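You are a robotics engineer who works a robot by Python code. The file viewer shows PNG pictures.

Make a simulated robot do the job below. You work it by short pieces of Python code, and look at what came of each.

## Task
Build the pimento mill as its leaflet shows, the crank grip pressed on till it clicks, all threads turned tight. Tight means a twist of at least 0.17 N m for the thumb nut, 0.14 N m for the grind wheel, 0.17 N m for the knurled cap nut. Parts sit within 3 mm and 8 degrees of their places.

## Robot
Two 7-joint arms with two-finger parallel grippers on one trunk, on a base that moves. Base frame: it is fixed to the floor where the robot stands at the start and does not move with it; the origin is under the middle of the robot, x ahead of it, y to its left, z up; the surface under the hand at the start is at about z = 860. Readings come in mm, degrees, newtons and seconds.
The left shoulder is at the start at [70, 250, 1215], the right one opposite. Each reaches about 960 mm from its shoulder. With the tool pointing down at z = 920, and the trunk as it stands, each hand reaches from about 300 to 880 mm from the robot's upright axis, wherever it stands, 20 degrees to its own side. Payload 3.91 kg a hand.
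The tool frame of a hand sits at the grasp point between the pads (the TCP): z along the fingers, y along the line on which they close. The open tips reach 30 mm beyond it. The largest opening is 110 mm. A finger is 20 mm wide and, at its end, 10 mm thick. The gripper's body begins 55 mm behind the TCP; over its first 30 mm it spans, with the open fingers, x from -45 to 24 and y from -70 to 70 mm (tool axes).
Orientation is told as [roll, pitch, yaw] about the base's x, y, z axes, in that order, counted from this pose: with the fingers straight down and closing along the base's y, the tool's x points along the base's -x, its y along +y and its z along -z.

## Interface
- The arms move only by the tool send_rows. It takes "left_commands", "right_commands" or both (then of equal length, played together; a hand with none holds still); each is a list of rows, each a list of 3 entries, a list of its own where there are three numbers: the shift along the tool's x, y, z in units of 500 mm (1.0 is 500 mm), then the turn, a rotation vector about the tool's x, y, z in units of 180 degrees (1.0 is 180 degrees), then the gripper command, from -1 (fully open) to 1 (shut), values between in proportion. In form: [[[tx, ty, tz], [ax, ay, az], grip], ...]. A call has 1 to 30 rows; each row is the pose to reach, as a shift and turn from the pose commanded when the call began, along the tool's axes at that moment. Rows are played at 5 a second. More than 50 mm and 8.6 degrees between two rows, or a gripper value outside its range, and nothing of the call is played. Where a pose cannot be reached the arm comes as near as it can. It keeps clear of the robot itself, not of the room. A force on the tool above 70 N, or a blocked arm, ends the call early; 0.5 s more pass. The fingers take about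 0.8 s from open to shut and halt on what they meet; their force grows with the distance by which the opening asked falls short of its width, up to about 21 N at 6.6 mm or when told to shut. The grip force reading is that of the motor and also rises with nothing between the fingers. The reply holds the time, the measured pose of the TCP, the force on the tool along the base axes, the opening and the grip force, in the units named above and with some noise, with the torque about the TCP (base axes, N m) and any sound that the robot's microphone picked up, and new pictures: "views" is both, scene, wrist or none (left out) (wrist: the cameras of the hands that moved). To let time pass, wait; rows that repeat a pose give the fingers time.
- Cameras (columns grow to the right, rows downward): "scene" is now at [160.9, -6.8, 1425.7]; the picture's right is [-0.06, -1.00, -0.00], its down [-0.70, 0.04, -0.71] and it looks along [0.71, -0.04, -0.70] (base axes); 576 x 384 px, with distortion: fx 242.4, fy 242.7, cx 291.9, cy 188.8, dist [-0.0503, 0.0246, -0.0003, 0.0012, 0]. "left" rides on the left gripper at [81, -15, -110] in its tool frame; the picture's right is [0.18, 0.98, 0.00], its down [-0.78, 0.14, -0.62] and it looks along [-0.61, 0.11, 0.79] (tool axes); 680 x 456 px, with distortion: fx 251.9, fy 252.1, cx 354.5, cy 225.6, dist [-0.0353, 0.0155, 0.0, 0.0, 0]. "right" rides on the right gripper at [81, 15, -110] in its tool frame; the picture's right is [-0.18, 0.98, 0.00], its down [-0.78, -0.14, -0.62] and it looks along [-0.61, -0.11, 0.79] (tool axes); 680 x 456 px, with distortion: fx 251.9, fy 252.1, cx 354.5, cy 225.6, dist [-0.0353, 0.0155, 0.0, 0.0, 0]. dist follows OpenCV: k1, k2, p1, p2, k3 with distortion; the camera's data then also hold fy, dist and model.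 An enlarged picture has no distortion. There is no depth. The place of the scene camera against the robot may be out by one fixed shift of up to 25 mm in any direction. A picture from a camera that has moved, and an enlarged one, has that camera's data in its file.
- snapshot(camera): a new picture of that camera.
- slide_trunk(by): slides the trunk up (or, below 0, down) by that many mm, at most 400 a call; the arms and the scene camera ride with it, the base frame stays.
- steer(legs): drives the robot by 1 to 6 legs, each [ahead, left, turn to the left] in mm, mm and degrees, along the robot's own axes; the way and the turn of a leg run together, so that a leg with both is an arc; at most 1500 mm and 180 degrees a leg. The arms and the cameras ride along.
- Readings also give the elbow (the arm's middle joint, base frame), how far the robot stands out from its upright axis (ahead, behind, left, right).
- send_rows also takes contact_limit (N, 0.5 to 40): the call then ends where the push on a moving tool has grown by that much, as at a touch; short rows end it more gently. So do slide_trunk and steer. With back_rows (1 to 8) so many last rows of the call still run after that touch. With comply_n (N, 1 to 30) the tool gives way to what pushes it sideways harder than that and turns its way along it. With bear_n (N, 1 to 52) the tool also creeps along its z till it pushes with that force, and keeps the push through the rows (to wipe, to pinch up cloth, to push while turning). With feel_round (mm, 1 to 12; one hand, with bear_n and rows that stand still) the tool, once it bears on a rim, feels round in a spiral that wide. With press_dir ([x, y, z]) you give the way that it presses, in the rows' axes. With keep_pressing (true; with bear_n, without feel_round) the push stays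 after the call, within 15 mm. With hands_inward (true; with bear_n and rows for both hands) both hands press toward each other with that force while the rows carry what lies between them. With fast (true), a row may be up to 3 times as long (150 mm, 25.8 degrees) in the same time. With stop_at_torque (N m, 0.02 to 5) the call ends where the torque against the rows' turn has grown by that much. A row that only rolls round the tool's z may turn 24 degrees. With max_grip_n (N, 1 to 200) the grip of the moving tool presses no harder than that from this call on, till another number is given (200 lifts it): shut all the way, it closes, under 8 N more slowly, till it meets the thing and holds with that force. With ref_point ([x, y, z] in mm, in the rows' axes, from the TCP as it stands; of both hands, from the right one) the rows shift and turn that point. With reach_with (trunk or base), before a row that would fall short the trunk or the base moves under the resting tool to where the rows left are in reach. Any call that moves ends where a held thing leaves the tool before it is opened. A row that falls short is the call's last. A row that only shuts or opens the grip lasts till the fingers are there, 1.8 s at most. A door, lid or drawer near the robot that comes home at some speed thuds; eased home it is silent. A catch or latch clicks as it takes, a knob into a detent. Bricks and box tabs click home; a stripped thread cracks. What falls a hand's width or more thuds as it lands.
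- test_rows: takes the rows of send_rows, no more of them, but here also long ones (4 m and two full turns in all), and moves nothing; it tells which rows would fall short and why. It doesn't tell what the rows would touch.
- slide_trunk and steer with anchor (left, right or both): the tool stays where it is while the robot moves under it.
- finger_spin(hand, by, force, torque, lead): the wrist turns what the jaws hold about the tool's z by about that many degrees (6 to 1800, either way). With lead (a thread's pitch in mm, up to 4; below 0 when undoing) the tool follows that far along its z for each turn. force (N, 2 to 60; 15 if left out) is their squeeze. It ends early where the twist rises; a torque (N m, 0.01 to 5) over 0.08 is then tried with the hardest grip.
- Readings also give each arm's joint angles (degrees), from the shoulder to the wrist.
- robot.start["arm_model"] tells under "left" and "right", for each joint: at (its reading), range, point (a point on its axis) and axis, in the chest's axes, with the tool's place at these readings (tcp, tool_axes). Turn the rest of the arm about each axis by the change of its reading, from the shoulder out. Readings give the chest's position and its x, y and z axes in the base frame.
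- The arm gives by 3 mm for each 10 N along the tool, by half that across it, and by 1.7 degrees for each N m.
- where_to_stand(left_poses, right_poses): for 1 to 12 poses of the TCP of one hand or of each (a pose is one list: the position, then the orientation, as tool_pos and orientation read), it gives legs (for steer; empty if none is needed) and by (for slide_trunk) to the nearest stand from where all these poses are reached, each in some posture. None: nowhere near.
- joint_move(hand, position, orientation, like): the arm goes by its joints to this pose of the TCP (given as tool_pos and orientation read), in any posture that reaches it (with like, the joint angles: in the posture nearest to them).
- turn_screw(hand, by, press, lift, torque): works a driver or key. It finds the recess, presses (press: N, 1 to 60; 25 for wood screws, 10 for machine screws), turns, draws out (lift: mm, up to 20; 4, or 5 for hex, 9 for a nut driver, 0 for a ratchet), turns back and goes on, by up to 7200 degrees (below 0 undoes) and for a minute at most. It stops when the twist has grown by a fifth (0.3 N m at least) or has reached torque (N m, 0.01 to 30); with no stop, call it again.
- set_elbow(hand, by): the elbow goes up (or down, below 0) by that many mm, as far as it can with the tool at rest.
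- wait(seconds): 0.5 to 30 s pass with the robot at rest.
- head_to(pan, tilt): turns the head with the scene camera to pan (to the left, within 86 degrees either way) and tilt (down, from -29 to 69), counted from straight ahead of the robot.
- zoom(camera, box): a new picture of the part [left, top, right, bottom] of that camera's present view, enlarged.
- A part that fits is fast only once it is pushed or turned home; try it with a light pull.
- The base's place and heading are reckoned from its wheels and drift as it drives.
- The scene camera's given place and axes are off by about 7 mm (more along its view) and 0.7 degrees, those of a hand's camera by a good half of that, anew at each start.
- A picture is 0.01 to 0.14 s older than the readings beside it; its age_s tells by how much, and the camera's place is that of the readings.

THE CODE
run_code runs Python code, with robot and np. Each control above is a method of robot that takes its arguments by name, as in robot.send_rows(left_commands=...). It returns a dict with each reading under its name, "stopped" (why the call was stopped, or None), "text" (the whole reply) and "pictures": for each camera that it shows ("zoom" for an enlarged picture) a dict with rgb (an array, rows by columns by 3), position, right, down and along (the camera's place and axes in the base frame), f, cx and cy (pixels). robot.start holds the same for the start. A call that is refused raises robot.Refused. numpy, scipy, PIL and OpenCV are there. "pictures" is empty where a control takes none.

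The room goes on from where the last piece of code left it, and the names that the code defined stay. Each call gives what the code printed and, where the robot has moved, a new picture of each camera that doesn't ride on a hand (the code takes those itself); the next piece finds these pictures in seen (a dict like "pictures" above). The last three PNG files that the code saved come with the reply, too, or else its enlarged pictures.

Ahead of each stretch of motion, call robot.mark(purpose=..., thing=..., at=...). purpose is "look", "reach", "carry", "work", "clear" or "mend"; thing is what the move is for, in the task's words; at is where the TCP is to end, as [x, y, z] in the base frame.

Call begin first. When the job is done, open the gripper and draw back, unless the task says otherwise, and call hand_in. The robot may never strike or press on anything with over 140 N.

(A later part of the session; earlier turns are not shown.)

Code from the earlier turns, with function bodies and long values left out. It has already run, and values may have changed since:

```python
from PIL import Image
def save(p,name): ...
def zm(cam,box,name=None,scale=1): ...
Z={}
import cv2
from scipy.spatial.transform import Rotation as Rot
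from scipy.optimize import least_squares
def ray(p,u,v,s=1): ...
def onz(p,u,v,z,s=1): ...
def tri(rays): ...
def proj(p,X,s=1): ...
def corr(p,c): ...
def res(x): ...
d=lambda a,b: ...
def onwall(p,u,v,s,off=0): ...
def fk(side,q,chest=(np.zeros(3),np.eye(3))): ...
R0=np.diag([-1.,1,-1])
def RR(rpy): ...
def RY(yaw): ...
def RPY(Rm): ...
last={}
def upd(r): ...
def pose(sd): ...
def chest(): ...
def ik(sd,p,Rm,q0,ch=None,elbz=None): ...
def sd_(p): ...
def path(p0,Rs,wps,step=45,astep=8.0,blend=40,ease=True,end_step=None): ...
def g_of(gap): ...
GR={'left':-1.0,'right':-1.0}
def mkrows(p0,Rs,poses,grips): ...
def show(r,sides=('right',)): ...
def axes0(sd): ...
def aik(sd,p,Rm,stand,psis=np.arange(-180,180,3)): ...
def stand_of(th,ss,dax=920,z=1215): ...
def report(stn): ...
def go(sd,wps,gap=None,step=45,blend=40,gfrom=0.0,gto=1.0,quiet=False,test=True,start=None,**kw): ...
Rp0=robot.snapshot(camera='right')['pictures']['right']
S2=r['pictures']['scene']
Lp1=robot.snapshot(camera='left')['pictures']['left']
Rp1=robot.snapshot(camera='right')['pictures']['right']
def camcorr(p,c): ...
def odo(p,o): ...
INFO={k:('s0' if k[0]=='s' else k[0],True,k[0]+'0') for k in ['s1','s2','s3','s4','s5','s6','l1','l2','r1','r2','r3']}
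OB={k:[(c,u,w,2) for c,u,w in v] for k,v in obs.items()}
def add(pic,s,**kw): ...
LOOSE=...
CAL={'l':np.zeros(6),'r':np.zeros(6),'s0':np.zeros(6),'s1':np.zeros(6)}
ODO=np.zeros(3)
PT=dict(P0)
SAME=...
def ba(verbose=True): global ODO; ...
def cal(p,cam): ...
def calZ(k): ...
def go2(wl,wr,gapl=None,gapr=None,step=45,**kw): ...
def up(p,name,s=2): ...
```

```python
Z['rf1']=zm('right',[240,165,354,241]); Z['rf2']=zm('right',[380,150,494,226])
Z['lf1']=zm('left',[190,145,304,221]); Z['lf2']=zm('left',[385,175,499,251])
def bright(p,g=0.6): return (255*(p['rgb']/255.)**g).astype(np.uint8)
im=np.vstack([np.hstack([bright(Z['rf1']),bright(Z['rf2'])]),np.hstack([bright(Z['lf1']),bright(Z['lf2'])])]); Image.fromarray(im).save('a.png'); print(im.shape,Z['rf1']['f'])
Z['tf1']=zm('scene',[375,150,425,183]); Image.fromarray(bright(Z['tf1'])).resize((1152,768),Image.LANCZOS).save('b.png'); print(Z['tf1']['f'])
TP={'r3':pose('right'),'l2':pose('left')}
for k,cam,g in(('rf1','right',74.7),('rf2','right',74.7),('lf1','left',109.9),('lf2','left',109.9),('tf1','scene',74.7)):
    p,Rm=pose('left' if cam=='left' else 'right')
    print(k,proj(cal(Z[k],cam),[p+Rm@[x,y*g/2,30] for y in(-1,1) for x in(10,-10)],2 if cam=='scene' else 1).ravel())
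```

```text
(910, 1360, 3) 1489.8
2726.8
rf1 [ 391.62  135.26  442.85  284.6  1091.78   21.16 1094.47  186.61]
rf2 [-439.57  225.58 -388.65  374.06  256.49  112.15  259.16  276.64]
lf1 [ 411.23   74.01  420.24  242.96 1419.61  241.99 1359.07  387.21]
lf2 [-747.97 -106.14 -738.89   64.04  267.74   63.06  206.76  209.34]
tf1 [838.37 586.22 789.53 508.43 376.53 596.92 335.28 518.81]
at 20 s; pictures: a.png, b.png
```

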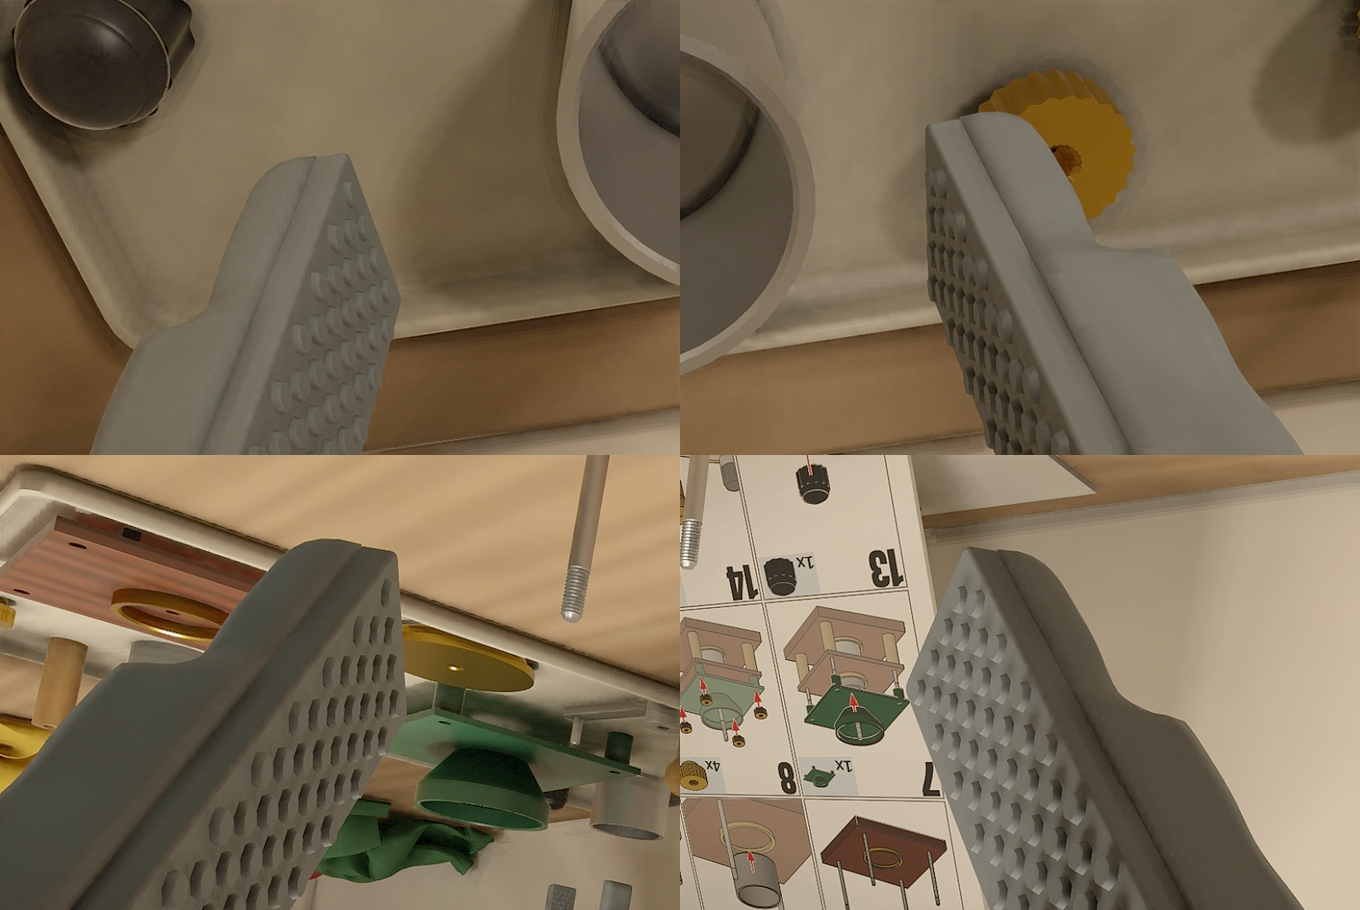

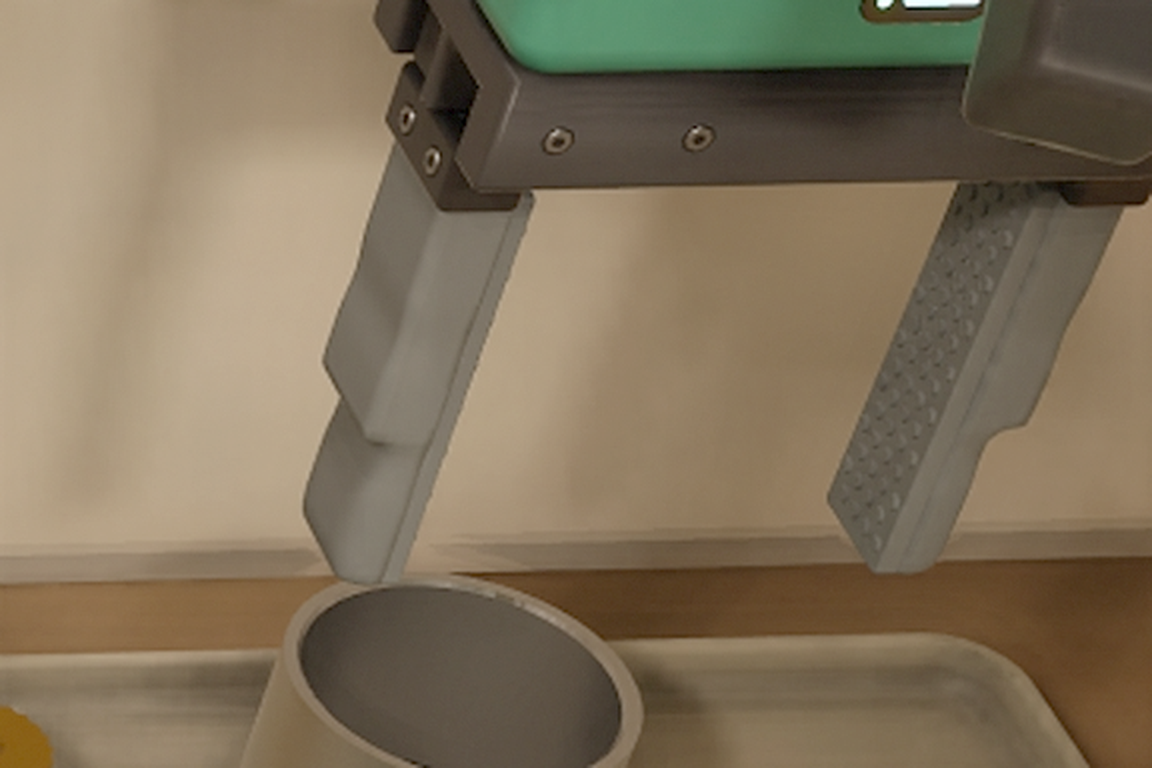

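```python
INFO.update({'rf1':('r',False,'r3'),'rf2':('r',False,'r3'),'lf1':('l',False,'l2'),'lf2':('l',False,'l2'),'tf1':('s1',False,'t')})
# finger marks: pic, scale, toolpose, gap, xsign, ysign, u, v, sigma px
FM=[('rf1',1,TP['r3'],74.7,1,-1,348,152,3),('rf1',1,TP['r3'],74.7,-1,-1,401,299,3),('rf2',1,TP['r3'],74.7,1,1,246,124,3),('rf2',1,TP['r3'],74.7,-1,1,249,298,3),
('lf1',1,TP['l2'],109.9,1,-1,397,96,3),('lf1',1,TP['l2'],109.9,-1,-1,403,257,3),('lf2',1,TP['l2'],109.9,1,1,290,92,3),('lf2',1,TP['l2'],109.9,-1,1,227,240,3),
('tf1',2,TP['r3'],74.7,1,-1,876,573,3),('tf1',2,TP['r3'],74.7,-1,-1,826,498,3),('tf1',2,TP['r3'],74.7,1,1,398,582,3)]
FP=np.array([10,1.8,30.])
EXTRA=[]
def ba(verbose=True):
    global ODO,FP
    names=[k for k in OB if len({INFO[c][2] for c,*_ in OB[k]})>=2]
    cams=list(CAL); grps=sorted({INFO[c][2] for k in names for c,*_ in OB[k] if INFO[c][0] in 'lr'})
    for k in names:
        if k not in PT: PT[k]=tri([ray(calZ(c),u,w,s) for c,u,w,s in OB[k]])[0]
    x0=np.r_[np.concatenate([CAL[c] for c in cams]),ODO,FP,np.zeros(6*len(grps)),np.concatenate([PT[k] for k in names])]
    n1=6*len(cams); n2=n1+6+6*len(grps)
    bypic={}
    for i,k in enumerate(names):
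        for c,u,w,s in OB[k]: bypic.setdefault((c,s),[]).append((i,u,w,(4 if k in LOOSE else 1.0)))
    bypic={k:np.array(v) for k,v in bypic.items()}
    def res(x,rep=False):
        C=dict(zip(cams,x[:n1].reshape(-1,6))); o=x[n1:n1+3]; fp=x[n1+3:n1+6]; G=dict(zip(grps,x[n1+6:n2].reshape(-1,6))); PA=x[n2:].reshape(-1,3); P=dict(zip(names,PA)); r=[]
        for (c,s),v in bypic.items():
            cam,old,g=INFO[c]; p=camcorr(Z[c],C[cam]+G.get(g,0))
            if old: p=odo(p,o)
            e=(proj(p,PA[v[:,0].astype(int)],s)-v[:,1:3])/v[:,3:4]/1.2; r.append(e.ravel())
            if rep:
                for j in np.where(np.abs(e).max(1)>2.2)[0]: print('big',c,names[int(v[j,0])],e[j])
        for c,s,(tp,tR),g,xs,ys,u,w,sg in FM:
            e=(proj(camcorr(Z[c],C[INFO[c][0]]),tp+tR@[xs*fp[0],ys*(g/2+fp[1]),fp[2]],s)[0]-[u,w])/sg; r.append(e)
            if rep and np.abs(e).max()>1.5: print('finger',c,e)
        r.append((fp-[10,1.8,30])/[.3,.6,.6])
        for c in cams: r.append(C[c]/(np.array([3,3,3.5,.3,.3,.3]) if c in 'lr' else np.array([14,14,14,.5,.5,.5])))
        r.append(o/[5,5,.5])
        for g in grps: r.append(G[g]/[.2,.2,.2,.04,.04,.04])
        for ks in SAME:
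            z=np.array([P[k][2] for k in ks if k in P]); r.append((z-z.mean())/0.2)
        for a_ in 'NFRL': r.append((P['rod%s_tip'%a_]-P['rod%s_ft'%a_])[:2]/0.2)
        return np.concatenate(r)
    s=least_squares(res,x0,loss='soft_l1',f_scale=2.0); x=s.x; res(x,True)
    for c,v in zip(cams,x[:n1].reshape(-1,6)): CAL[c]=v.copy()
    ODO=x[n1:n1+3].copy(); FP=x[n1+3:n1+6].copy(); PT.update(zip(names,x[n2:].reshape(-1,3).copy()))
    cov=np.linalg.inv(s.jac.T@s.jac); sg=np.sqrt(np.diag(cov))
    print('cost',s.cost,'n',len(s.fun)-len(x),'odo',ODO,'finger',FP)
    for i,c in enumerate(cams): print(c,CAL[c],'+-',sg[6*i:6*i+6])
    if verbose:
        for g,v in zip(grps,x[n1+6:n2].reshape(-1,6)): print(g,v)
        for k,e in zip(names,sg[n2:].reshape(-1,3)):
            if k not in LOOSE: print(k,PT[k],e,sd_(PT[k])[:2])
ba()
```

```text
big Lp rodF_tip [-0.07  3.06]
big Lp rodL_tip [-0.16  2.32]
finger rf2 [ 0.23 -2.86]
finger lf1 [0.22 2.04]
finger lf2 [-0.29 -1.96]
cost 69.25658906670861 n 250 odo [0.   0.44 0.  ] finger [ 9.87  1.12 29.26]
l [ 4.07  1.94 -0.6  -0.06  0.36  0.04] +- [0.26 0.5  0.71 0.08 0.06 0.05]
r [-2.95 -1.24  2.11 -0.   -0.23 -0.13] +- [0.26 0.49 0.77 0.08 0.06 0.06]
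s0 [-7.2  -8.08  1.25 -0.09 -0.22  0.03] +- [0.98 0.92 0.74 0.06 0.07 0.04]
s1 [-7.59 -5.75  0.64 -0.04 -0.28 -0.04] +- [1.15 0.99 0.88 0.07 0.07 0.04]
l0 [ 0.25  0.05  0.01 -0.01  0.05 -0.05]
l1 [-0.04  0.23  0.06 -0.05 -0.02  0.04]
l2 [ 0.02 -0.11 -0.04  0.05  0.01  0.02]
r0 [-0.07  0.17  0.08 -0.04 -0.03  0.01]
r1 [-0.05 -0.24 -0.05  0.05 -0.01 -0.01]
r2 [-0.04  0.13  0.07 -0.02  0.   -0.01]
r3 [ 0.12  0.02 -0.07 -0.    0.03  0.01]
rodN_tip [695.47 264.09 985.87] [0.47 0.47 0.67] [408.6 475.7]
rodN_ft [695.32 264.19 883.31] [0.48 0.47 0.71] [408.66 475.86]
rodL_ft [758.79 370.88 883.29] [0.49 0.51 0.7 ] [526.58 437.03]
rodF_tip [865.34 307.19 985.81] [0.58 0.49 0.68] [487.5  319.21]
rodF_ft [865.3  307.24 883.44] [0.58 0.49 0.72] [487.55 319.27]
rodR_tip [801.97 200.72 985.95] [0.53 0.45 0.69] [369.82 358.  ]
rodR_ft [801.89 200.75 883.41] [0.53 0.45 0.73] [369.84 358.08]
phNL [ 562.08 -170.09  883.25] [0.45 0.44 0.85] [-44.17 511.78]
phNR [ 535.77 -291.3   883.28] [0.45 0.49 0.85] [-168.21  511.18]
phFL [ 683.2  -196.44  883.22] [0.53 0.42 0.85] [-43.64 387.83]
phFR [ 657.01 -317.72  883.18] [0.51 0.49 0.85] [-167.71  387.09]
pcNL [ 552.22 -154.82  883.05] [0.5  0.5  0.86] [-31.41 524.71]
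pcNR [ 520.65 -301.15  883.06] [0.45 0.5  0.85] [-181.1   523.81]
pcFL [ 698.26 -186.53  883.21] [0.54 0.43 0.86] [-30.7  375.28]
pcFR [ 666.53 -333.02  883.14] [0.53 0.5  0.86] [-180.58  374.49]
washer [ 639.54 -355.21  869.04] [0.53 0.54 0.95] [-208.09  396.02]
lid [ 753.23 -235.79  877.06] [0.77 0.46 1.05] [-66.87 310.93]
nutB [ 707.79 -413.59  879.93] [0.54 0.53 0.84] [-250.29  316.74]
hhNL [ 768.86 -320.48  891.81] [0.54 0.42 0.82] [-146.15  277.31]
hhNR [ 742.59 -441.8   891.84] [0.52 0.49 0.82] [-270.28  276.65]
sp1 [ 505.59 -462.91  922.47] [0.5  0.6  0.91] [-342.28  503.44]
sp2 [ 554.46 -473.52  922.37] [0.53 0.6  0.91] [-342.04  453.43]
sp4 [ 652.1  -494.5   922.42] [0.53 0.61 0.89] [-341.35  353.56]
nutA [ 515.74 -398.34  879.97] [0.48 0.55 0.84] [-277.04  507.53]
shaft_tip [ 982.75 -290.39  979.56] [0.88 0.64 0.91] [-70.41  75.03]
nutC [ 977.75 -348.82  879.89] [0.53 0.36 0.81] [-128.53   67.24]
nutD [ 977.03 -410.2   880.02] [0.72 0.57 0.84] [-188.6    54.63]
hub [ 881.02 -227.81  883.1 ] [0.75 0.56 0.94] [-31.37 187.91]
hhFL [ 889.87 -346.78  891.79] [0.45 0.35 0.79] [-145.59  153.48]
rodL_tip [758.87 370.85 985.87] [0.49 0.52 0.66] [526.56 436.95]
sp3 [ 603.33 -484.    922.41] [0.59 0.67 0.92] [-341.67  403.45]
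wheel [ 827.38 -509.55  874.17] [0.47 0.44 0.92] [-318.04  179.19]
hcFR [ 873.01 -483.31  891.75] [0.47 0.4  0.81] [-282.53  140.33]
hcFL [ 905.06 -336.96  891.61] [0.46 0.36 0.79] [-132.71  140.78]
at 20 s; pictures: none, as the robot has not moved
```

```python
from scipy.ndimage import map_coordinates, gaussian_filter
def circ(c,rad,n=72,a0=0,a1=360,Rm=None):
    a=np.radians(np.linspace(a0,a1,n,endpoint=(a1-a0)<360)); v=np.stack([np.cos(a),np.sin(a),0*a],1)*rad
    if Rm is not None: v=v@Rm.T
    return np.array(c)+v
def edges(p,c,rad,w=4,n=90,a0=0,a1=360,Rm=None,sign=0):
    img=gaussian_filter(np.sqrt(p['rgb'].astype(float))*16,(0.8,0.8,0))
    U=proj(p,circ(c,rad,n,a0,a1,Rm)); U2=proj(p,circ(c,rad,n,a0+.1,a1+.1,Rm)); Uo=proj(p,circ(c,rad*1.01,n,a0,a1,Rm))
    t=U2-U; t/=np.linalg.norm(t,axis=1,keepdims=True); nn=np.stack([t[:,1],-t[:,0]],1); nn*=np.sign(((Uo-U)*nn).sum(1))[:,None]
    s=np.arange(-w-1,w+1.01,0.25); Q=U[:,None]+s[None,:,None]*nn[:,None]
    v=np.stack([map_coordinates(img[...,k],[Q[...,1],Q[...,0]],order=1,mode='nearest') for k in range(3)],-1)
    g=v[:,4:]-v[:,:-4]; m=np.linalg.norm(g,axis=-1); ss=s[2:-2]
    if sign: m=m*(np.sign(g.sum(-1))==sign)
    j=m.argmax(1); ok=(j>0)&(j<len(ss)-1)&(m.max(1)>2.5)&(U[:,0]>2)&(U[:,1]>2)&(U[:,0]<img.shape[1]-3)&(U[:,1]<img.shape[0]-3)
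    return (U+ss[j][:,None]*nn)[ok]
def rays(p,E):
    x=(E[:,0]-p['cx'])/p['f']; y=(E[:,1]-p['cy'])/p.get('fy',p['f'])
    if p.get('dist') is not None:
        xy=cv2.undistortPoints(np.stack([x,y],1)[:,None],np.eye(3),np.array(p['dist'],float))[:,0]; x,y=xy.T
    return x[:,None]*p['right']+y[:,None]*p['down']+p['along']
def fitcirc(ps,c,rad,fixz=False,fixr=False,ws=(6,3,2),arcs=None,sign=0,pts=None):
    """horizontal circle from one or more calibrated pictures"""
    c=np.array(c,float); x=np.r_[c,rad]; free=[0,1]+([] if fixz else [2])+([] if fixr else [3])
    for w in (ws if pts is None else [0]):
        Es=pts if pts is not None else [edges(p,x[:3],x[3],w,a0=(arcs[i][0] if arcs else 0),a1=(arcs[i][1] if arcs else 360),sign=sign) for i,p in enumerate(ps)]
        Ds=[rays(p,np.array(E,float)) for p,E in zip(ps,Es)]
        def f(y):
            xx=x.copy(); xx[free]=y; r=[]
            for p,D in zip(ps,Ds):
                X=p['position']+D*((xx[2]-p['position'][2])/D[:,2])[:,None]; r.append(np.linalg.norm(X[:,:2]-xx[:2],axis=1)-xx[3])
            return np.concatenate(r)
        s=least_squares(f,x[free],loss='cauchy',f_scale=0.15); x[free]=s.x
    return x[:3].copy(),x[3],round(float(np.median(np.abs(s.fun))),3),len(s.fun)
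def overlay(p,curves,name=None,s=2,g=0.7,crop=None,pts=()):
    im=np.ascontiguousarray(np.array(Image.fromarray(bright(p,g)).resize((int(p['rgb'].shape[1]*s),int(p['rgb'].shape[0]*s)),Image.LANCZOS)))
    cols=[(0,255,255),(255,0,255),(0,255,0),(60,60,255),(255,255,0),(255,0,0)]
    for i,C in enumerate(curves):
        for u in proj(p,C,s):
            if np.all(np.abs(u)<1e4): cv2.circle(im,(int(u[0]*16),int(u[1]*16)),16,cols[i%6],-1,cv2.LINE_AA,4)
    for X in pts:
        u=proj(p,X,s)[0]; cv2.drawMarker(im,(int(round(u[0])),int(round(u[1]))),(255,0,0),cv2.MARKER_CROSS,12,1)
    if crop: im=im[crop[1]:crop[3],crop[0]:crop[2]]
    if name: Image.fromarray(im).save(name)
    return im
r6,t4,s2=calZ('r6'),calZ('t4'),calZ('s2')
c,e=tri([ray(r6,763,741,2),ray(t4,689,268,2),ray(s2,498,162,2)]); print(c,e)
rad=np.linalg.norm(onz(r6,905,742,c[2],2)-onz(r6,622,742,c[2],2))/2; print(rad)
cupo=fitcirc([r6,t4,s2],c,rad,ws=(3,2,2)); cupi=fitcirc([r6,t4,s2],cupo[0],cupo[1]-2.4,ws=(3,2,2)); print(cupo,cupi)
print(fitcirc([r6],cupi[0],cupi[1],fixz=True))
cb=cupi[0]*[1,1,0]+[0,0,866]
a1=overlay(r6,[circ(cupo[0],cupo[1]),circ(cupi[0],cupi[1]),circ(cb,cupo[1])],crop=(560,500,1000,900)); a2=overlay(t4,[circ(cupo[0],cupo[1]),circ(cupi[0],cupi[1]),circ(cb,cupo[1])],crop=(480,100,920,500))
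Image.fromarray(np.hstack([a1,a2])).save('a.png')
MC=np.mean([PT['rod%s_ft'%k] for k in 'NFRL'],0); print('mill centre',MC)
l4,t1,l2=calZ('l4'),calZ('t1'),calZ('l2')
ro=fitcirc([l4,t1],MC+[0,0,5],31.5,ws=(3,2,2),sign=-1); ri=fitcirc([l4,t1],MC+[0,0,5],27.5,ws=(3,2,2),sign=1); print(ro,ri)
overlay(l4,[circ(*ro[:2]),circ(*ri[:2])],'b.png',crop=(500,250,950,550))
print('wall',[sd_(onz(calZ('r5'),u,v,863,2)) for u,v in[(150,545),(620,478),(1000,424),(1340,380)]])
```

```text
[ 939.8  -473.41  910.29] [0.42, 0.21, 0.27]
28.524756680317484
(array([ 939.57, -473.46,  911.32]), np.float64(27.12312702996668), 0.541, 201) (array([ 942.7 , -474.34,  908.47]), np.float64(25.90120682514783), 0.311, 259)
(array([ 942.4 , -474.82,  908.47]), np.float64(26.021262291751707), 0.101, 90)
mill centre [780.33 285.77 883.36]
(array([779.86, 284.43, 888.26]), np.float64(33.49309972222886), 0.396, 131) (array([779.97, 285.4 , 888.37]), np.float64(30.220510135580025), 0.279, 164)
wall [array([-687.92,  -12.94,  863.  ]), array([-341.7 ,  -10.58,  863.  ]), array([-120.35,   -9.41,  863.  ]), array([ 51.03, -11.38, 863.  ])]
at 20 s; pictures: a.png, b.png
```

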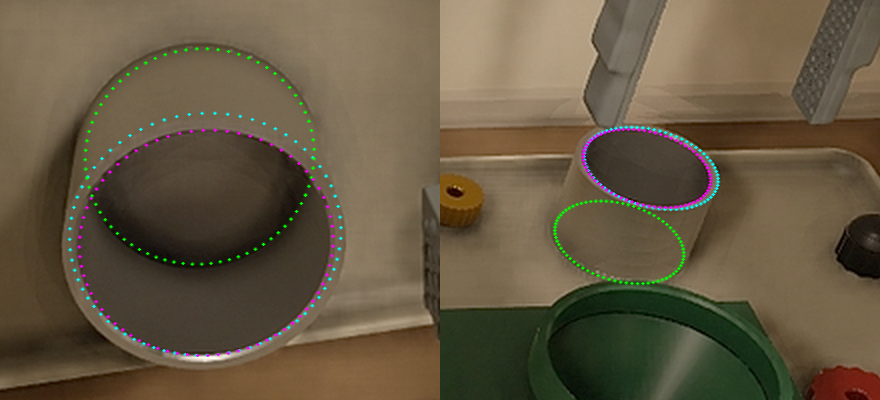

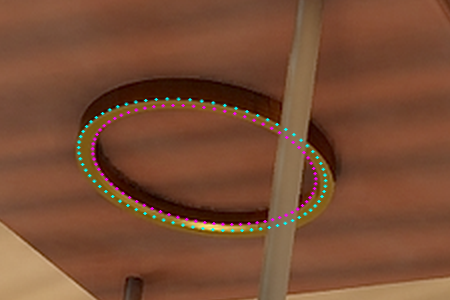

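```python
def grip(sd,gap,n=1,**kw):
    g=g_of(gap) if gap is not None else 1.0
    r=upd(robot.send_rows(**{sd+'_commands':[[[0,0,0],[0,0,0],g]]*n},**kw)); GR[sd]=g; show(r,(sd,)); return r
cup=np.array([941.8,-474.6,909.5])
robot.mark(purpose='reach',thing='cup',at=[cup[0],cup[1],915])
r=go('right',[((cup[0],cup[1],955),RY(-12.5)),((cup[0],cup[1],915),None)],step=30,blend=20)
r=grip('right',None)
Z['g']=zm('right',[250,120,460,270],'a.png',2)
```

```text
t 20.9 stopped: None
right [ 941.1 -474.3  914.9] [ -0.1   0.  -12.6] F [-0.1  0.6  0.3] T [-0.05 -0.03  0.02] gap 74.7 0.1 
   q [ 44.   57.8 -30.5  46.3  61.4 -86.7   5. ] elbow [ 573.1 -406.4 1135.5]
  >> right joints allow a turn about the tool's z of: [170.0, -170.0]
t 21.9 stopped: None
right [ 940.8 -474.2  914.9] [  0.2   0.3 -12.6] F [ 0.4 -0.6  0.7] T [-0.01 -0.01 -0.01] gap 56.7 20.8 
   q [ 44.4  57.5 -30.4  45.4  61.5 -86.8   4.5] elbow [ 574.  -409.2 1137.7]
  >> right joints allow a turn about the tool's z of: [170.0, -170.0]
at 22 s; pictures: scene, a.png
```

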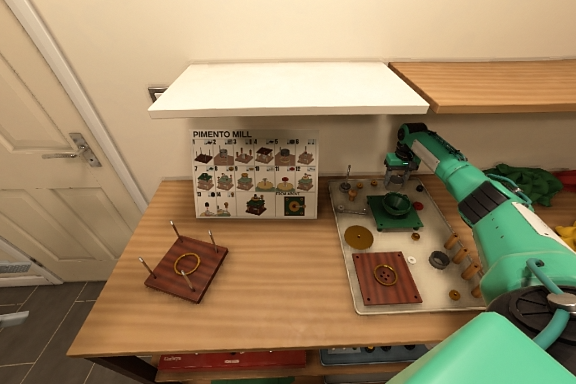

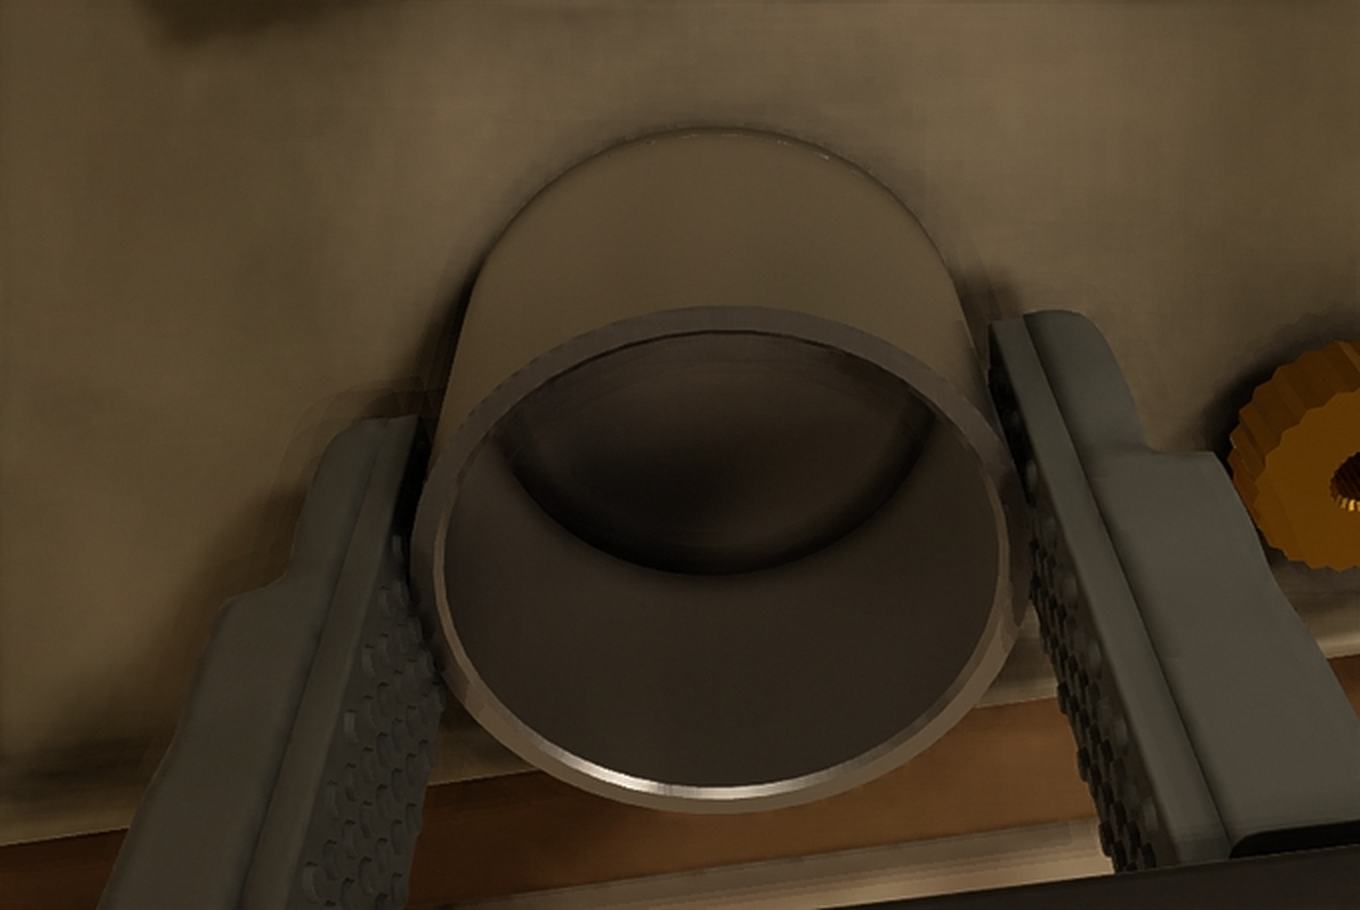

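```python
for i in range(3):
    r_=robot.snapshot(camera='right'); p=r_['pictures']['right']; print(p['position'],np.array(p['along'])*100,np.array(p['right'])*100)
print(r_.keys(), r_['text'])
def cam_in_tool(p,tp):
    B=np.array([p['right'],p['down'],p['along']]).T
    return tp[1].T@(np.array(p['position'])-tp[0]), tp[1].T@B
st=robot.start
L_=[cam_in_tool(p,pose('right')),cam_in_tool(Z['r6'],TP['r3']),cam_in_tool(Z['r1'],(np.array(st['right_tool_pos']),RR(st['right_orientation']))),cam_in_tool(Rp1,(np.array([686.5,-124.4,1014.9]),RR([0,.1,-12.8]))),cam_in_tool(Rp0,(np.array([419.5,-339.3,1014.1]),RR([0.2,.1,-28.3])))]
for t_,B in L_: print(t_,B.T.ravel()*100)
```

```text
[ 866.4 -444.8 1026.1] [ 56.42 -23.41 -79.18] [38.89 92.13  0.47]
[ 866.4 -444.8 1026.1] [ 56.42 -23.41 -79.18] [38.89 92.13  0.47]
[ 866.4 -444.8 1026.1] [ 56.42 -23.41 -79.18] [38.89 92.13  0.47]
dict_keys(['stopped', 'text', 'taken', 'pictures']) taken
[  79.6    12.85 -110.74] [-17.85  98.4   -0.22 -77.53 -14.22 -61.54 -60.58 -10.81  78.83]
[  81.31   14.68 -111.67] [-17.91  98.39   0.13 -77.7  -14.06 -61.36 -60.35 -11.09  78.96]
[  80.5    14.9  -113.46] [-17.85  98.39  -0.   -77.58 -14.07 -61.51 -60.53 -10.98  78.84]
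[  80.67   13.41 -112.86] [-17.8   98.4   -0.38 -77.62 -14.28 -61.42 -60.49 -10.63  78.91]
[  78.07   14.46 -113.31] [-17.55  98.44   0.07 -77.57 -13.78 -61.57 -60.6  -10.86  78.8 ]
at 22 s; pictures: none, as the robot has not moved
```

```python
import copy
GP={'r0':(np.array(st['right_tool_pos']),RR(st['right_orientation'])),'r1':(np.array([419.5,-339.3,1014.1]),RR([0.2,.1,-28.3])),'r2':(np.array([686.5,-124.4,1014.9]),RR([0,.1,-12.8])),'r3':TP['r3'],
'l0':(np.array(st['left_tool_pos']),RR(st['left_orientation'])),'l1':(np.array([499.1,341.4,1119.6]),RR([.3,-.4,-84.8])),'l2':TP['l2']}
for g,k in(('l0','l1'),('l1','Lp'),('l2','l4')):
    t_,B=cam_in_tool(Z[k],GP[g]); print(g,t_,B.T.ravel()*100)
CB={'r':Rot.from_matrix([B for _,B in L_]).mean().as_matrix()}; CB['l']=CB['r']*np.array([[-1,1,1],[1,-1,-1],[-1,1,1]])
CT={'r':np.array([81,15,-110.]),'l':np.array([81,-15,-110.])}
print(CB)
bak=copy.deepcopy((CAL,ODO,FP,PT,FM)); Zbak={k:dict(v) for k,v in Z.items()}
FM_=FM; FM=[]
print('reported camera places'); ba(False)
for k,(cam,old,g) in INFO.items():
    if cam in 'lr':
        tp,tR=GP[g]; Z[k]=dict(Z[k]); Z[k]['position']=tp+tR@CT[cam]; Z[k]['right'],Z[k]['down'],Z[k]['along']=(tR@CB[cam]).T
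print('from TCP readings'); ba(False)
Z.update(Zbak); CAL,ODO,FP,PT,FM=bak
```

```text
l0 [  79.89  -15.41 -111.62] [ 17.88  98.38   0.16 -77.57  14.19 -61.51 -60.53  10.87  78.85]
l1 [  82.    -15.18 -110.56] [ 17.77  98.41  -0.07 -77.66  13.98 -61.43 -60.43  10.97  78.91]
l2 [  81.14  -14.55 -110.76] [ 17.96  98.38  -0.17 -77.48  14.04 -61.64 -60.62  11.2   78.73]
{'r': array([[-0.18, -0.78, -0.61],
       [ 0.98, -0.14, -0.11],
       [-0.  , -0.61,  0.79]]), 'l': array([[ 0.18, -0.78, -0.61],
       [ 0.98,  0.14,  0.11],
       [ 0.  , -0.61,  0.79]])}
reported camera places
big Lp rodF_tip [0.47 2.29]
cost 47.478010249518896 n 228 odo [-1.09  0.08 -0.01] finger [10.   1.8 30. ]
l [ 4.89  4.83 -2.98  0.04  0.26  0.08] +- [0.83 1.05 1.09 0.1  0.08 0.07]
r [-6.06  0.48 -0.89 -0.   -0.23 -0.08] +- [1.22 0.99 1.23 0.08 0.07 0.06]
s0 [ -5.31 -10.04  -3.14  -0.12  -0.23   0.03] +- [1.38 1.16 1.25 0.06 0.08 0.06]
s1 [-5.46 -8.87 -3.89 -0.11 -0.26  0.01] +- [1.67 1.27 1.46 0.08 0.08 0.06]
from TCP readings
cost 53.364535923974785 n 228 odo [0.21 0.15 0.04] finger [10.   1.8 30. ]
l [ 5.1   3.84 -1.86 -0.09  0.38 -0.06] +- [0.83 1.03 1.08 0.1  0.08 0.07]
r [-4.21  0.34 -0.13 -0.14 -0.13 -0.04] +- [1.19 0.99 1.23 0.08 0.07 0.07]
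s0 [-8.06 -7.27 -0.33 -0.02 -0.21  0.07] +- [1.37 1.15 1.24 0.06 0.08 0.06]
s1 [-8.19 -5.23 -0.76  0.04 -0.28 -0.04] +- [1.64 1.27 1.45 0.08 0.08 0.06]
at 22 s; pictures: none, as the robot has not moved
```

```python
p=robot.snapshot(camera='left')['pictures']['left']
for q in(p,Z['l3'],Z['l4']): print(q['position'],np.array(q['along'])*100,np.array(q['right'])*100)
print(last['left_tool_pos'],last['left_orientation'],TP['l2'][0])
print(cam_in_tool(p,pose('left'))[0],cam_in_tool(Lp1,(np.array([580.8,550.7,1118.7]),RR([.1,-.3,-69.5])))[0])
for q in(S2,seen['scene'],Z['t4'],Z['t1']): print(q['position'],np.array(q['along'])*100,np.array(q['right'])*100)
l4b=zm('left',[265,65,420,205])
g1=cv2.cvtColor(l4b['rgb'],cv2.COLOR_RGB2GRAY).astype(np.float32); g0=cv2.cvtColor(Z['l4']['rgb'],cv2.COLOR_RGB2GRAY).astype(np.float32)
print(cv2.phaseCorrelate(g0,g1))
t1b=zm('scene',[132,214,238,308])
g1=cv2.cvtColor(t1b['rgb'],cv2.COLOR_RGB2GRAY).astype(np.float32); g0=cv2.cvtColor(Z['t1']['rgb'],cv2.COLOR_RGB2GRAY).astype(np.float32)
print(cv2.phaseCorrelate(g0,g1), proj(t1b,MC),proj(Z['t1'],MC))
```

```text
[ 597.7  653.1 1107. ] [ 50.17 -85.52 -12.97] [ 84.71  51.61 -12.68]
[ 597.8  653.  1107. ] [ 50.18 -85.51 -12.99] [ 84.7   51.63 -12.68]
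[ 597.8  653.  1107. ] [ 50.18 -85.51 -12.99] [ 84.7   51.63 -12.68]
[666.0, 535.0, 1085.8] [0.1, -45.0, -66.0] [ 666.1  534.9 1085.8]
[  80.94  -14.17 -110.95] [  80.56  -13.24 -112.35]
[ 348.7   78.  1500. ] [ 71.62 -18.72 -67.24] [-25.17 -96.78   0.14]
[ 349.5   77.5 1500.8] [ 71.59 -18.71 -67.27] [-25.18 -96.78   0.13]
[ 349.6   77.3 1500.8] [ 71.59 -18.7  -67.28] [-25.17 -96.78   0.11]
[ 348.7   78.  1500. ] [ 71.62 -18.72 -67.24] [-25.17 -96.78   0.14]
((0.12308608297371393, -0.06775791562412792), 0.9889966482144815)
((-0.4423921447540806, 1.344178745875297), 0.8747170156350842) [[284.52 196.17]] [[284.83 194.86]]
at 22 s; pictures: 066_zoom.png, 067_zoom.png
```

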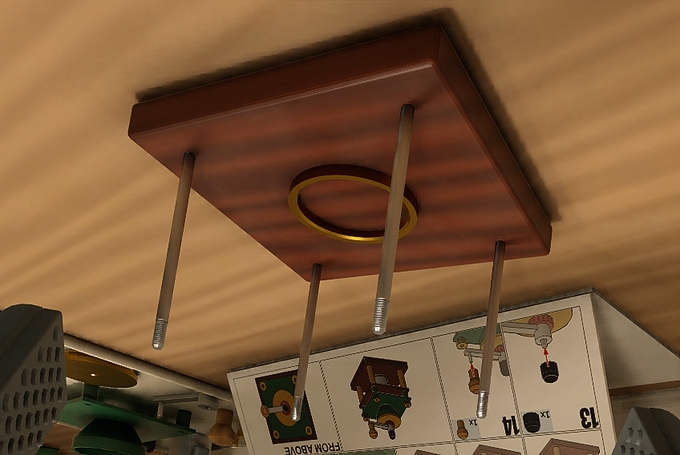

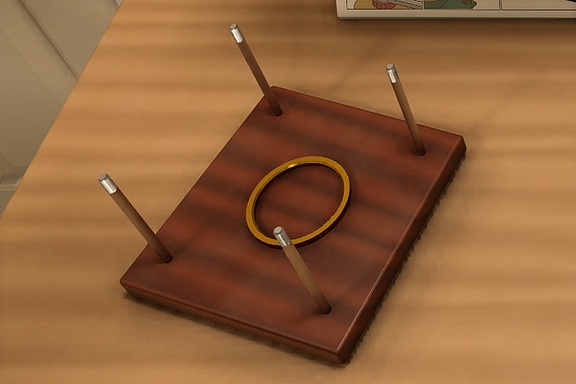

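```python
def tool_of(p,c):
    B=np.array([p['right'],p['down'],p['along']],float).T; u_,_,vt=np.linalg.svd(B); B=u_@vt
    tR=B@CB[c].T; return np.array(p['position'])-tR@CT[c],tR
def pose(sd):
    return tool_of(robot.snapshot(camera=sd)['pictures'][sd],sd[0])
FM=[(c,s,tool_of(Z['r6'],'r') if c[0] in 'rt' else tool_of(Z['l4'],'l'),*rest) for c,s,tp,*rest in FM]
ba()
def intool(p,c='r'):
    """calibrated picture with its camera given in the tool's frame, turned so that z is up (yaw 0, TCP at the origin)"""
    tp,tR=tool_of(p,c); q=camcorr(p,CAL[c]); M=R0@tR.T
    q['position']=M@(q['position']-tp)
    for k in('right','down','along'): q[k]=M@q[k]
    return q
g=intool(Z['g']); print(pose('right')[0])
E=np.array([(412,575),(433,475),(520,372),(620,322),(730,305),(850,325),(960,395),(1025,510),(1030,590),(980,700),(860,790),(730,813),(600,795),(480,720)])/2-0.25
for z in(-4,-5.5,-7): print(fitcirc([g],[0,0,z],28.5,fixz=True,pts=[E]))
```

```text
big Lp rodF_tip [0.14 2.83]
finger rf2 [ 0.12 -2.89]
finger lf1 [0.59 2.2 ]
finger lf2 [-0.03 -1.74]
cost 62.16972297555287 n 250 odo [-0.01  0.25 -0.03] finger [ 9.88  1.12 29.44]
l [ 5.26  2.69 -1.11 -0.02  0.28  0.03] +- [0.25 0.48 0.68 0.08 0.05 0.05]
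r [-3.73 -0.81  0.8  -0.01 -0.22 -0.13] +- [0.26 0.47 0.75 0.07 0.06 0.06]
s0 [-7.03 -8.71 -0.33 -0.11 -0.22 -0.  ] +- [0.97 0.91 0.71 0.06 0.07 0.04]
s1 [-7.58 -6.94 -0.79 -0.07 -0.25 -0.03] +- [1.14 0.98 0.85 0.07 0.07 0.04]
l0 [ 0.13  0.06  0.01 -0.02  0.03 -0.03]
l1 [-0.03  0.15  0.04 -0.03 -0.02  0.03]
l2 [-0.01 -0.1  -0.05  0.04 -0.    0.02]
r0 [-0.02  0.15  0.06 -0.03 -0.01  0.01]
r1 [-0.06 -0.21 -0.03  0.05 -0.01 -0.01]
r2 [ 0.    0.12  0.07 -0.02 -0.   -0.  ]
r3 [ 0.09  0.04 -0.06 -0.01  0.02  0.01]
rodN_tip [695.77 264.38 986.25] [0.46 0.47 0.65] [408.94 475.47]
rodN_ft [695.61 264.45 883.47] [0.47 0.47 0.69] [408.98 475.64]
rodL_ft [759.28 371.25 883.46] [0.49 0.5  0.68] [527.04 436.64]
rodF_tip [865.88 307.36 986.17] [0.56 0.48 0.66] [487.78 318.73]
rodF_ft [865.83 307.4  883.61] [0.57 0.48 0.7 ] [487.81 318.78]
rodR_tip [802.36 200.78 986.32] [0.52 0.44 0.67] [369.97 357.63]
rodR_ft [802.27 200.8  883.57] [0.52 0.45 0.71] [369.97 357.72]
phNL [ 561.44 -170.55  884.39] [0.44 0.44 0.82] [-44.76 512.3 ]
phNR [ 535.11 -291.85  884.42] [0.44 0.49 0.82] [-168.88  511.71]
phFL [ 682.63 -196.93  884.36] [0.52 0.42 0.83] [-44.24 388.27]
phFR [ 656.41 -318.3   884.32] [0.51 0.48 0.82] [-168.41  387.56]
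pcNL [ 551.61 -155.26  884.18] [0.49 0.5  0.83] [-31.96 525.22]
pcNR [ 519.97 -301.7   884.2 ] [0.44 0.5  0.82] [-181.78  524.35]
pcFL [ 697.71 -187.03  884.35] [0.54 0.42 0.83] [-31.3 375.7]
pcFR [ 665.93 -333.6   884.28] [0.53 0.5  0.83] [-181.28  374.94]
washer [ 638.92 -355.8   870.17] [0.52 0.53 0.92] [-208.81  396.5 ]
lid [ 752.7  -236.33  878.2 ] [0.77 0.46 1.03] [-67.51 311.33]
nutB [ 707.14 -414.17  881.16] [0.54 0.52 0.81] [-251.    317.25]
hhNL [ 768.27 -321.03  893.01] [0.53 0.42 0.79] [-146.82  277.76]
hhNR [ 741.97 -442.43  893.04] [0.52 0.49 0.79] [-271.04  277.12]
sp1 [ 504.84 -463.53  923.7 ] [0.5  0.59 0.88] [-343.05  504.04]
sp2 [ 553.73 -474.15  923.6 ] [0.53 0.6  0.89] [-342.81  454.01]
sp4 [ 651.45 -495.17  923.62] [0.53 0.6  0.86] [-342.14  354.05]
nutA [ 514.98 -398.9   881.22] [0.47 0.55 0.81] [-277.75  508.15]
shaft_tip [ 982.45 -291.01  980.64] [0.88 0.63 0.88] [-71.07  75.19]
nutC [ 977.12 -349.37  881.14] [0.53 0.36 0.78] [-129.2    67.73]
nutD [ 976.34 -410.81  881.29] [0.72 0.58 0.81] [-189.35   55.17]
hub [ 880.76 -228.43  883.98] [0.75 0.56 0.92] [-32.03 188.03]
hhFL [ 889.24 -347.31  892.99] [0.45 0.35 0.75] [-146.24  153.97]
rodL_tip [759.37 371.23 986.24] [0.48 0.5  0.64] [527.04 436.55]
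sp3 [ 602.65 -484.67  923.64] [0.59 0.67 0.89] [-342.47  403.97]
wheel [ 826.72 -510.17  875.4 ] [0.47 0.44 0.89] [-318.78  179.69]
hcFR [ 872.37 -483.92  892.96] [0.46 0.39 0.78] [-283.27  140.82]
hcFL [ 904.44 -337.48  892.81] [0.45 0.35 0.76] [-133.35  141.26]
[ 941.81 -476.54  915.68]
(array([-0.33,  0.34, -4.  ]), np.float64(28.33788105055076), 0.08, 14)
(array([ 0.75,  0.2 , -5.5 ]), np.float64(28.71419451564216), 0.08, 14)
(array([ 1.84,  0.05, -7.  ]), np.float64(29.09050217505491), 0.081, 14)
at 22 s; pictures: none, as the robot has not moved
```

```python
MC=np.mean([PT['rod%s_ft'%k] for k in 'NFRL'],0)
v=PT['rodR_tip']-PT['rodN_tip']+PT['rodF_tip']-PT['rodL_tip']; YM=np.degrees(np.arctan2(v[1],v[0])); print(MC,YM)
robot.mark(purpose='carry',thing='cup',at=[MC[0],MC[1],933])
p0,Rs=pose('right')
r=go('right',[((p0[0],p0[1],1000),None),((790,-380,1015),None),((715,20,1050),RY(YM)),((MC[0],MC[1],1052),None),((MC[0],MC[1],952),None)],blend=50)
def views3(rbox,lbox,sbox,s=1.0,g=0.7):
    a=zm('right',rbox); b=zm('left',lbox); c=zm('scene',sbox); return a,b,c
def boxat(cam,X,w):
    p=cal(robot.snapshot(camera=cam)['pictures'][cam],cam); u,v=proj(p,X)[0]; H,W=p['rgb'].shape[:2]; h=w*H/W
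    u=np.clip(u,w/2,W-w/2); v=np.clip(v,h/2,H-h/2)
    return [int(round(u-w/2)),int(round(v-h/2)),int(round(u+w/2)),int(round(v+h/2))]
def zat(cam,X,w): return zm(cam,boxat(cam,X,w))
Z['r8']=robot.snapshot(camera='right')['pictures']['right']; up(Z['r8'],'a.png')
print(pose('right')[0],RPY(pose('right')[1]))
A=cal(zat('left',MC+[0,0,20],114),'left'); B=cal(zat('scene',MC+[0,0,20],96),'scene')
up(A,'b.png'); up(B,'c.png')
```

```text
[780.75 285.97 883.53] -30.88658039810456
t 28.1 stopped: None
right [777.3 287.7 949.1] [ -0.1  -0.3 -31. ] F [0.7 0.3 0.3] T [ 0.   -0.03  0.01] gap 56.7 21.2 
   q [ 68.2   9.2 -79.4  77.   67.  -91.6 111.7] elbow [ 692.3  -77.6 1140.6]
  >> right joints allow a turn about the tool's z of: [90.0, -280.0]
[777.22 286.51 951.35] [ -0.16  -0.43 -30.92]
at 28 s; pictures: scene, a.png, b.png, c.png
```

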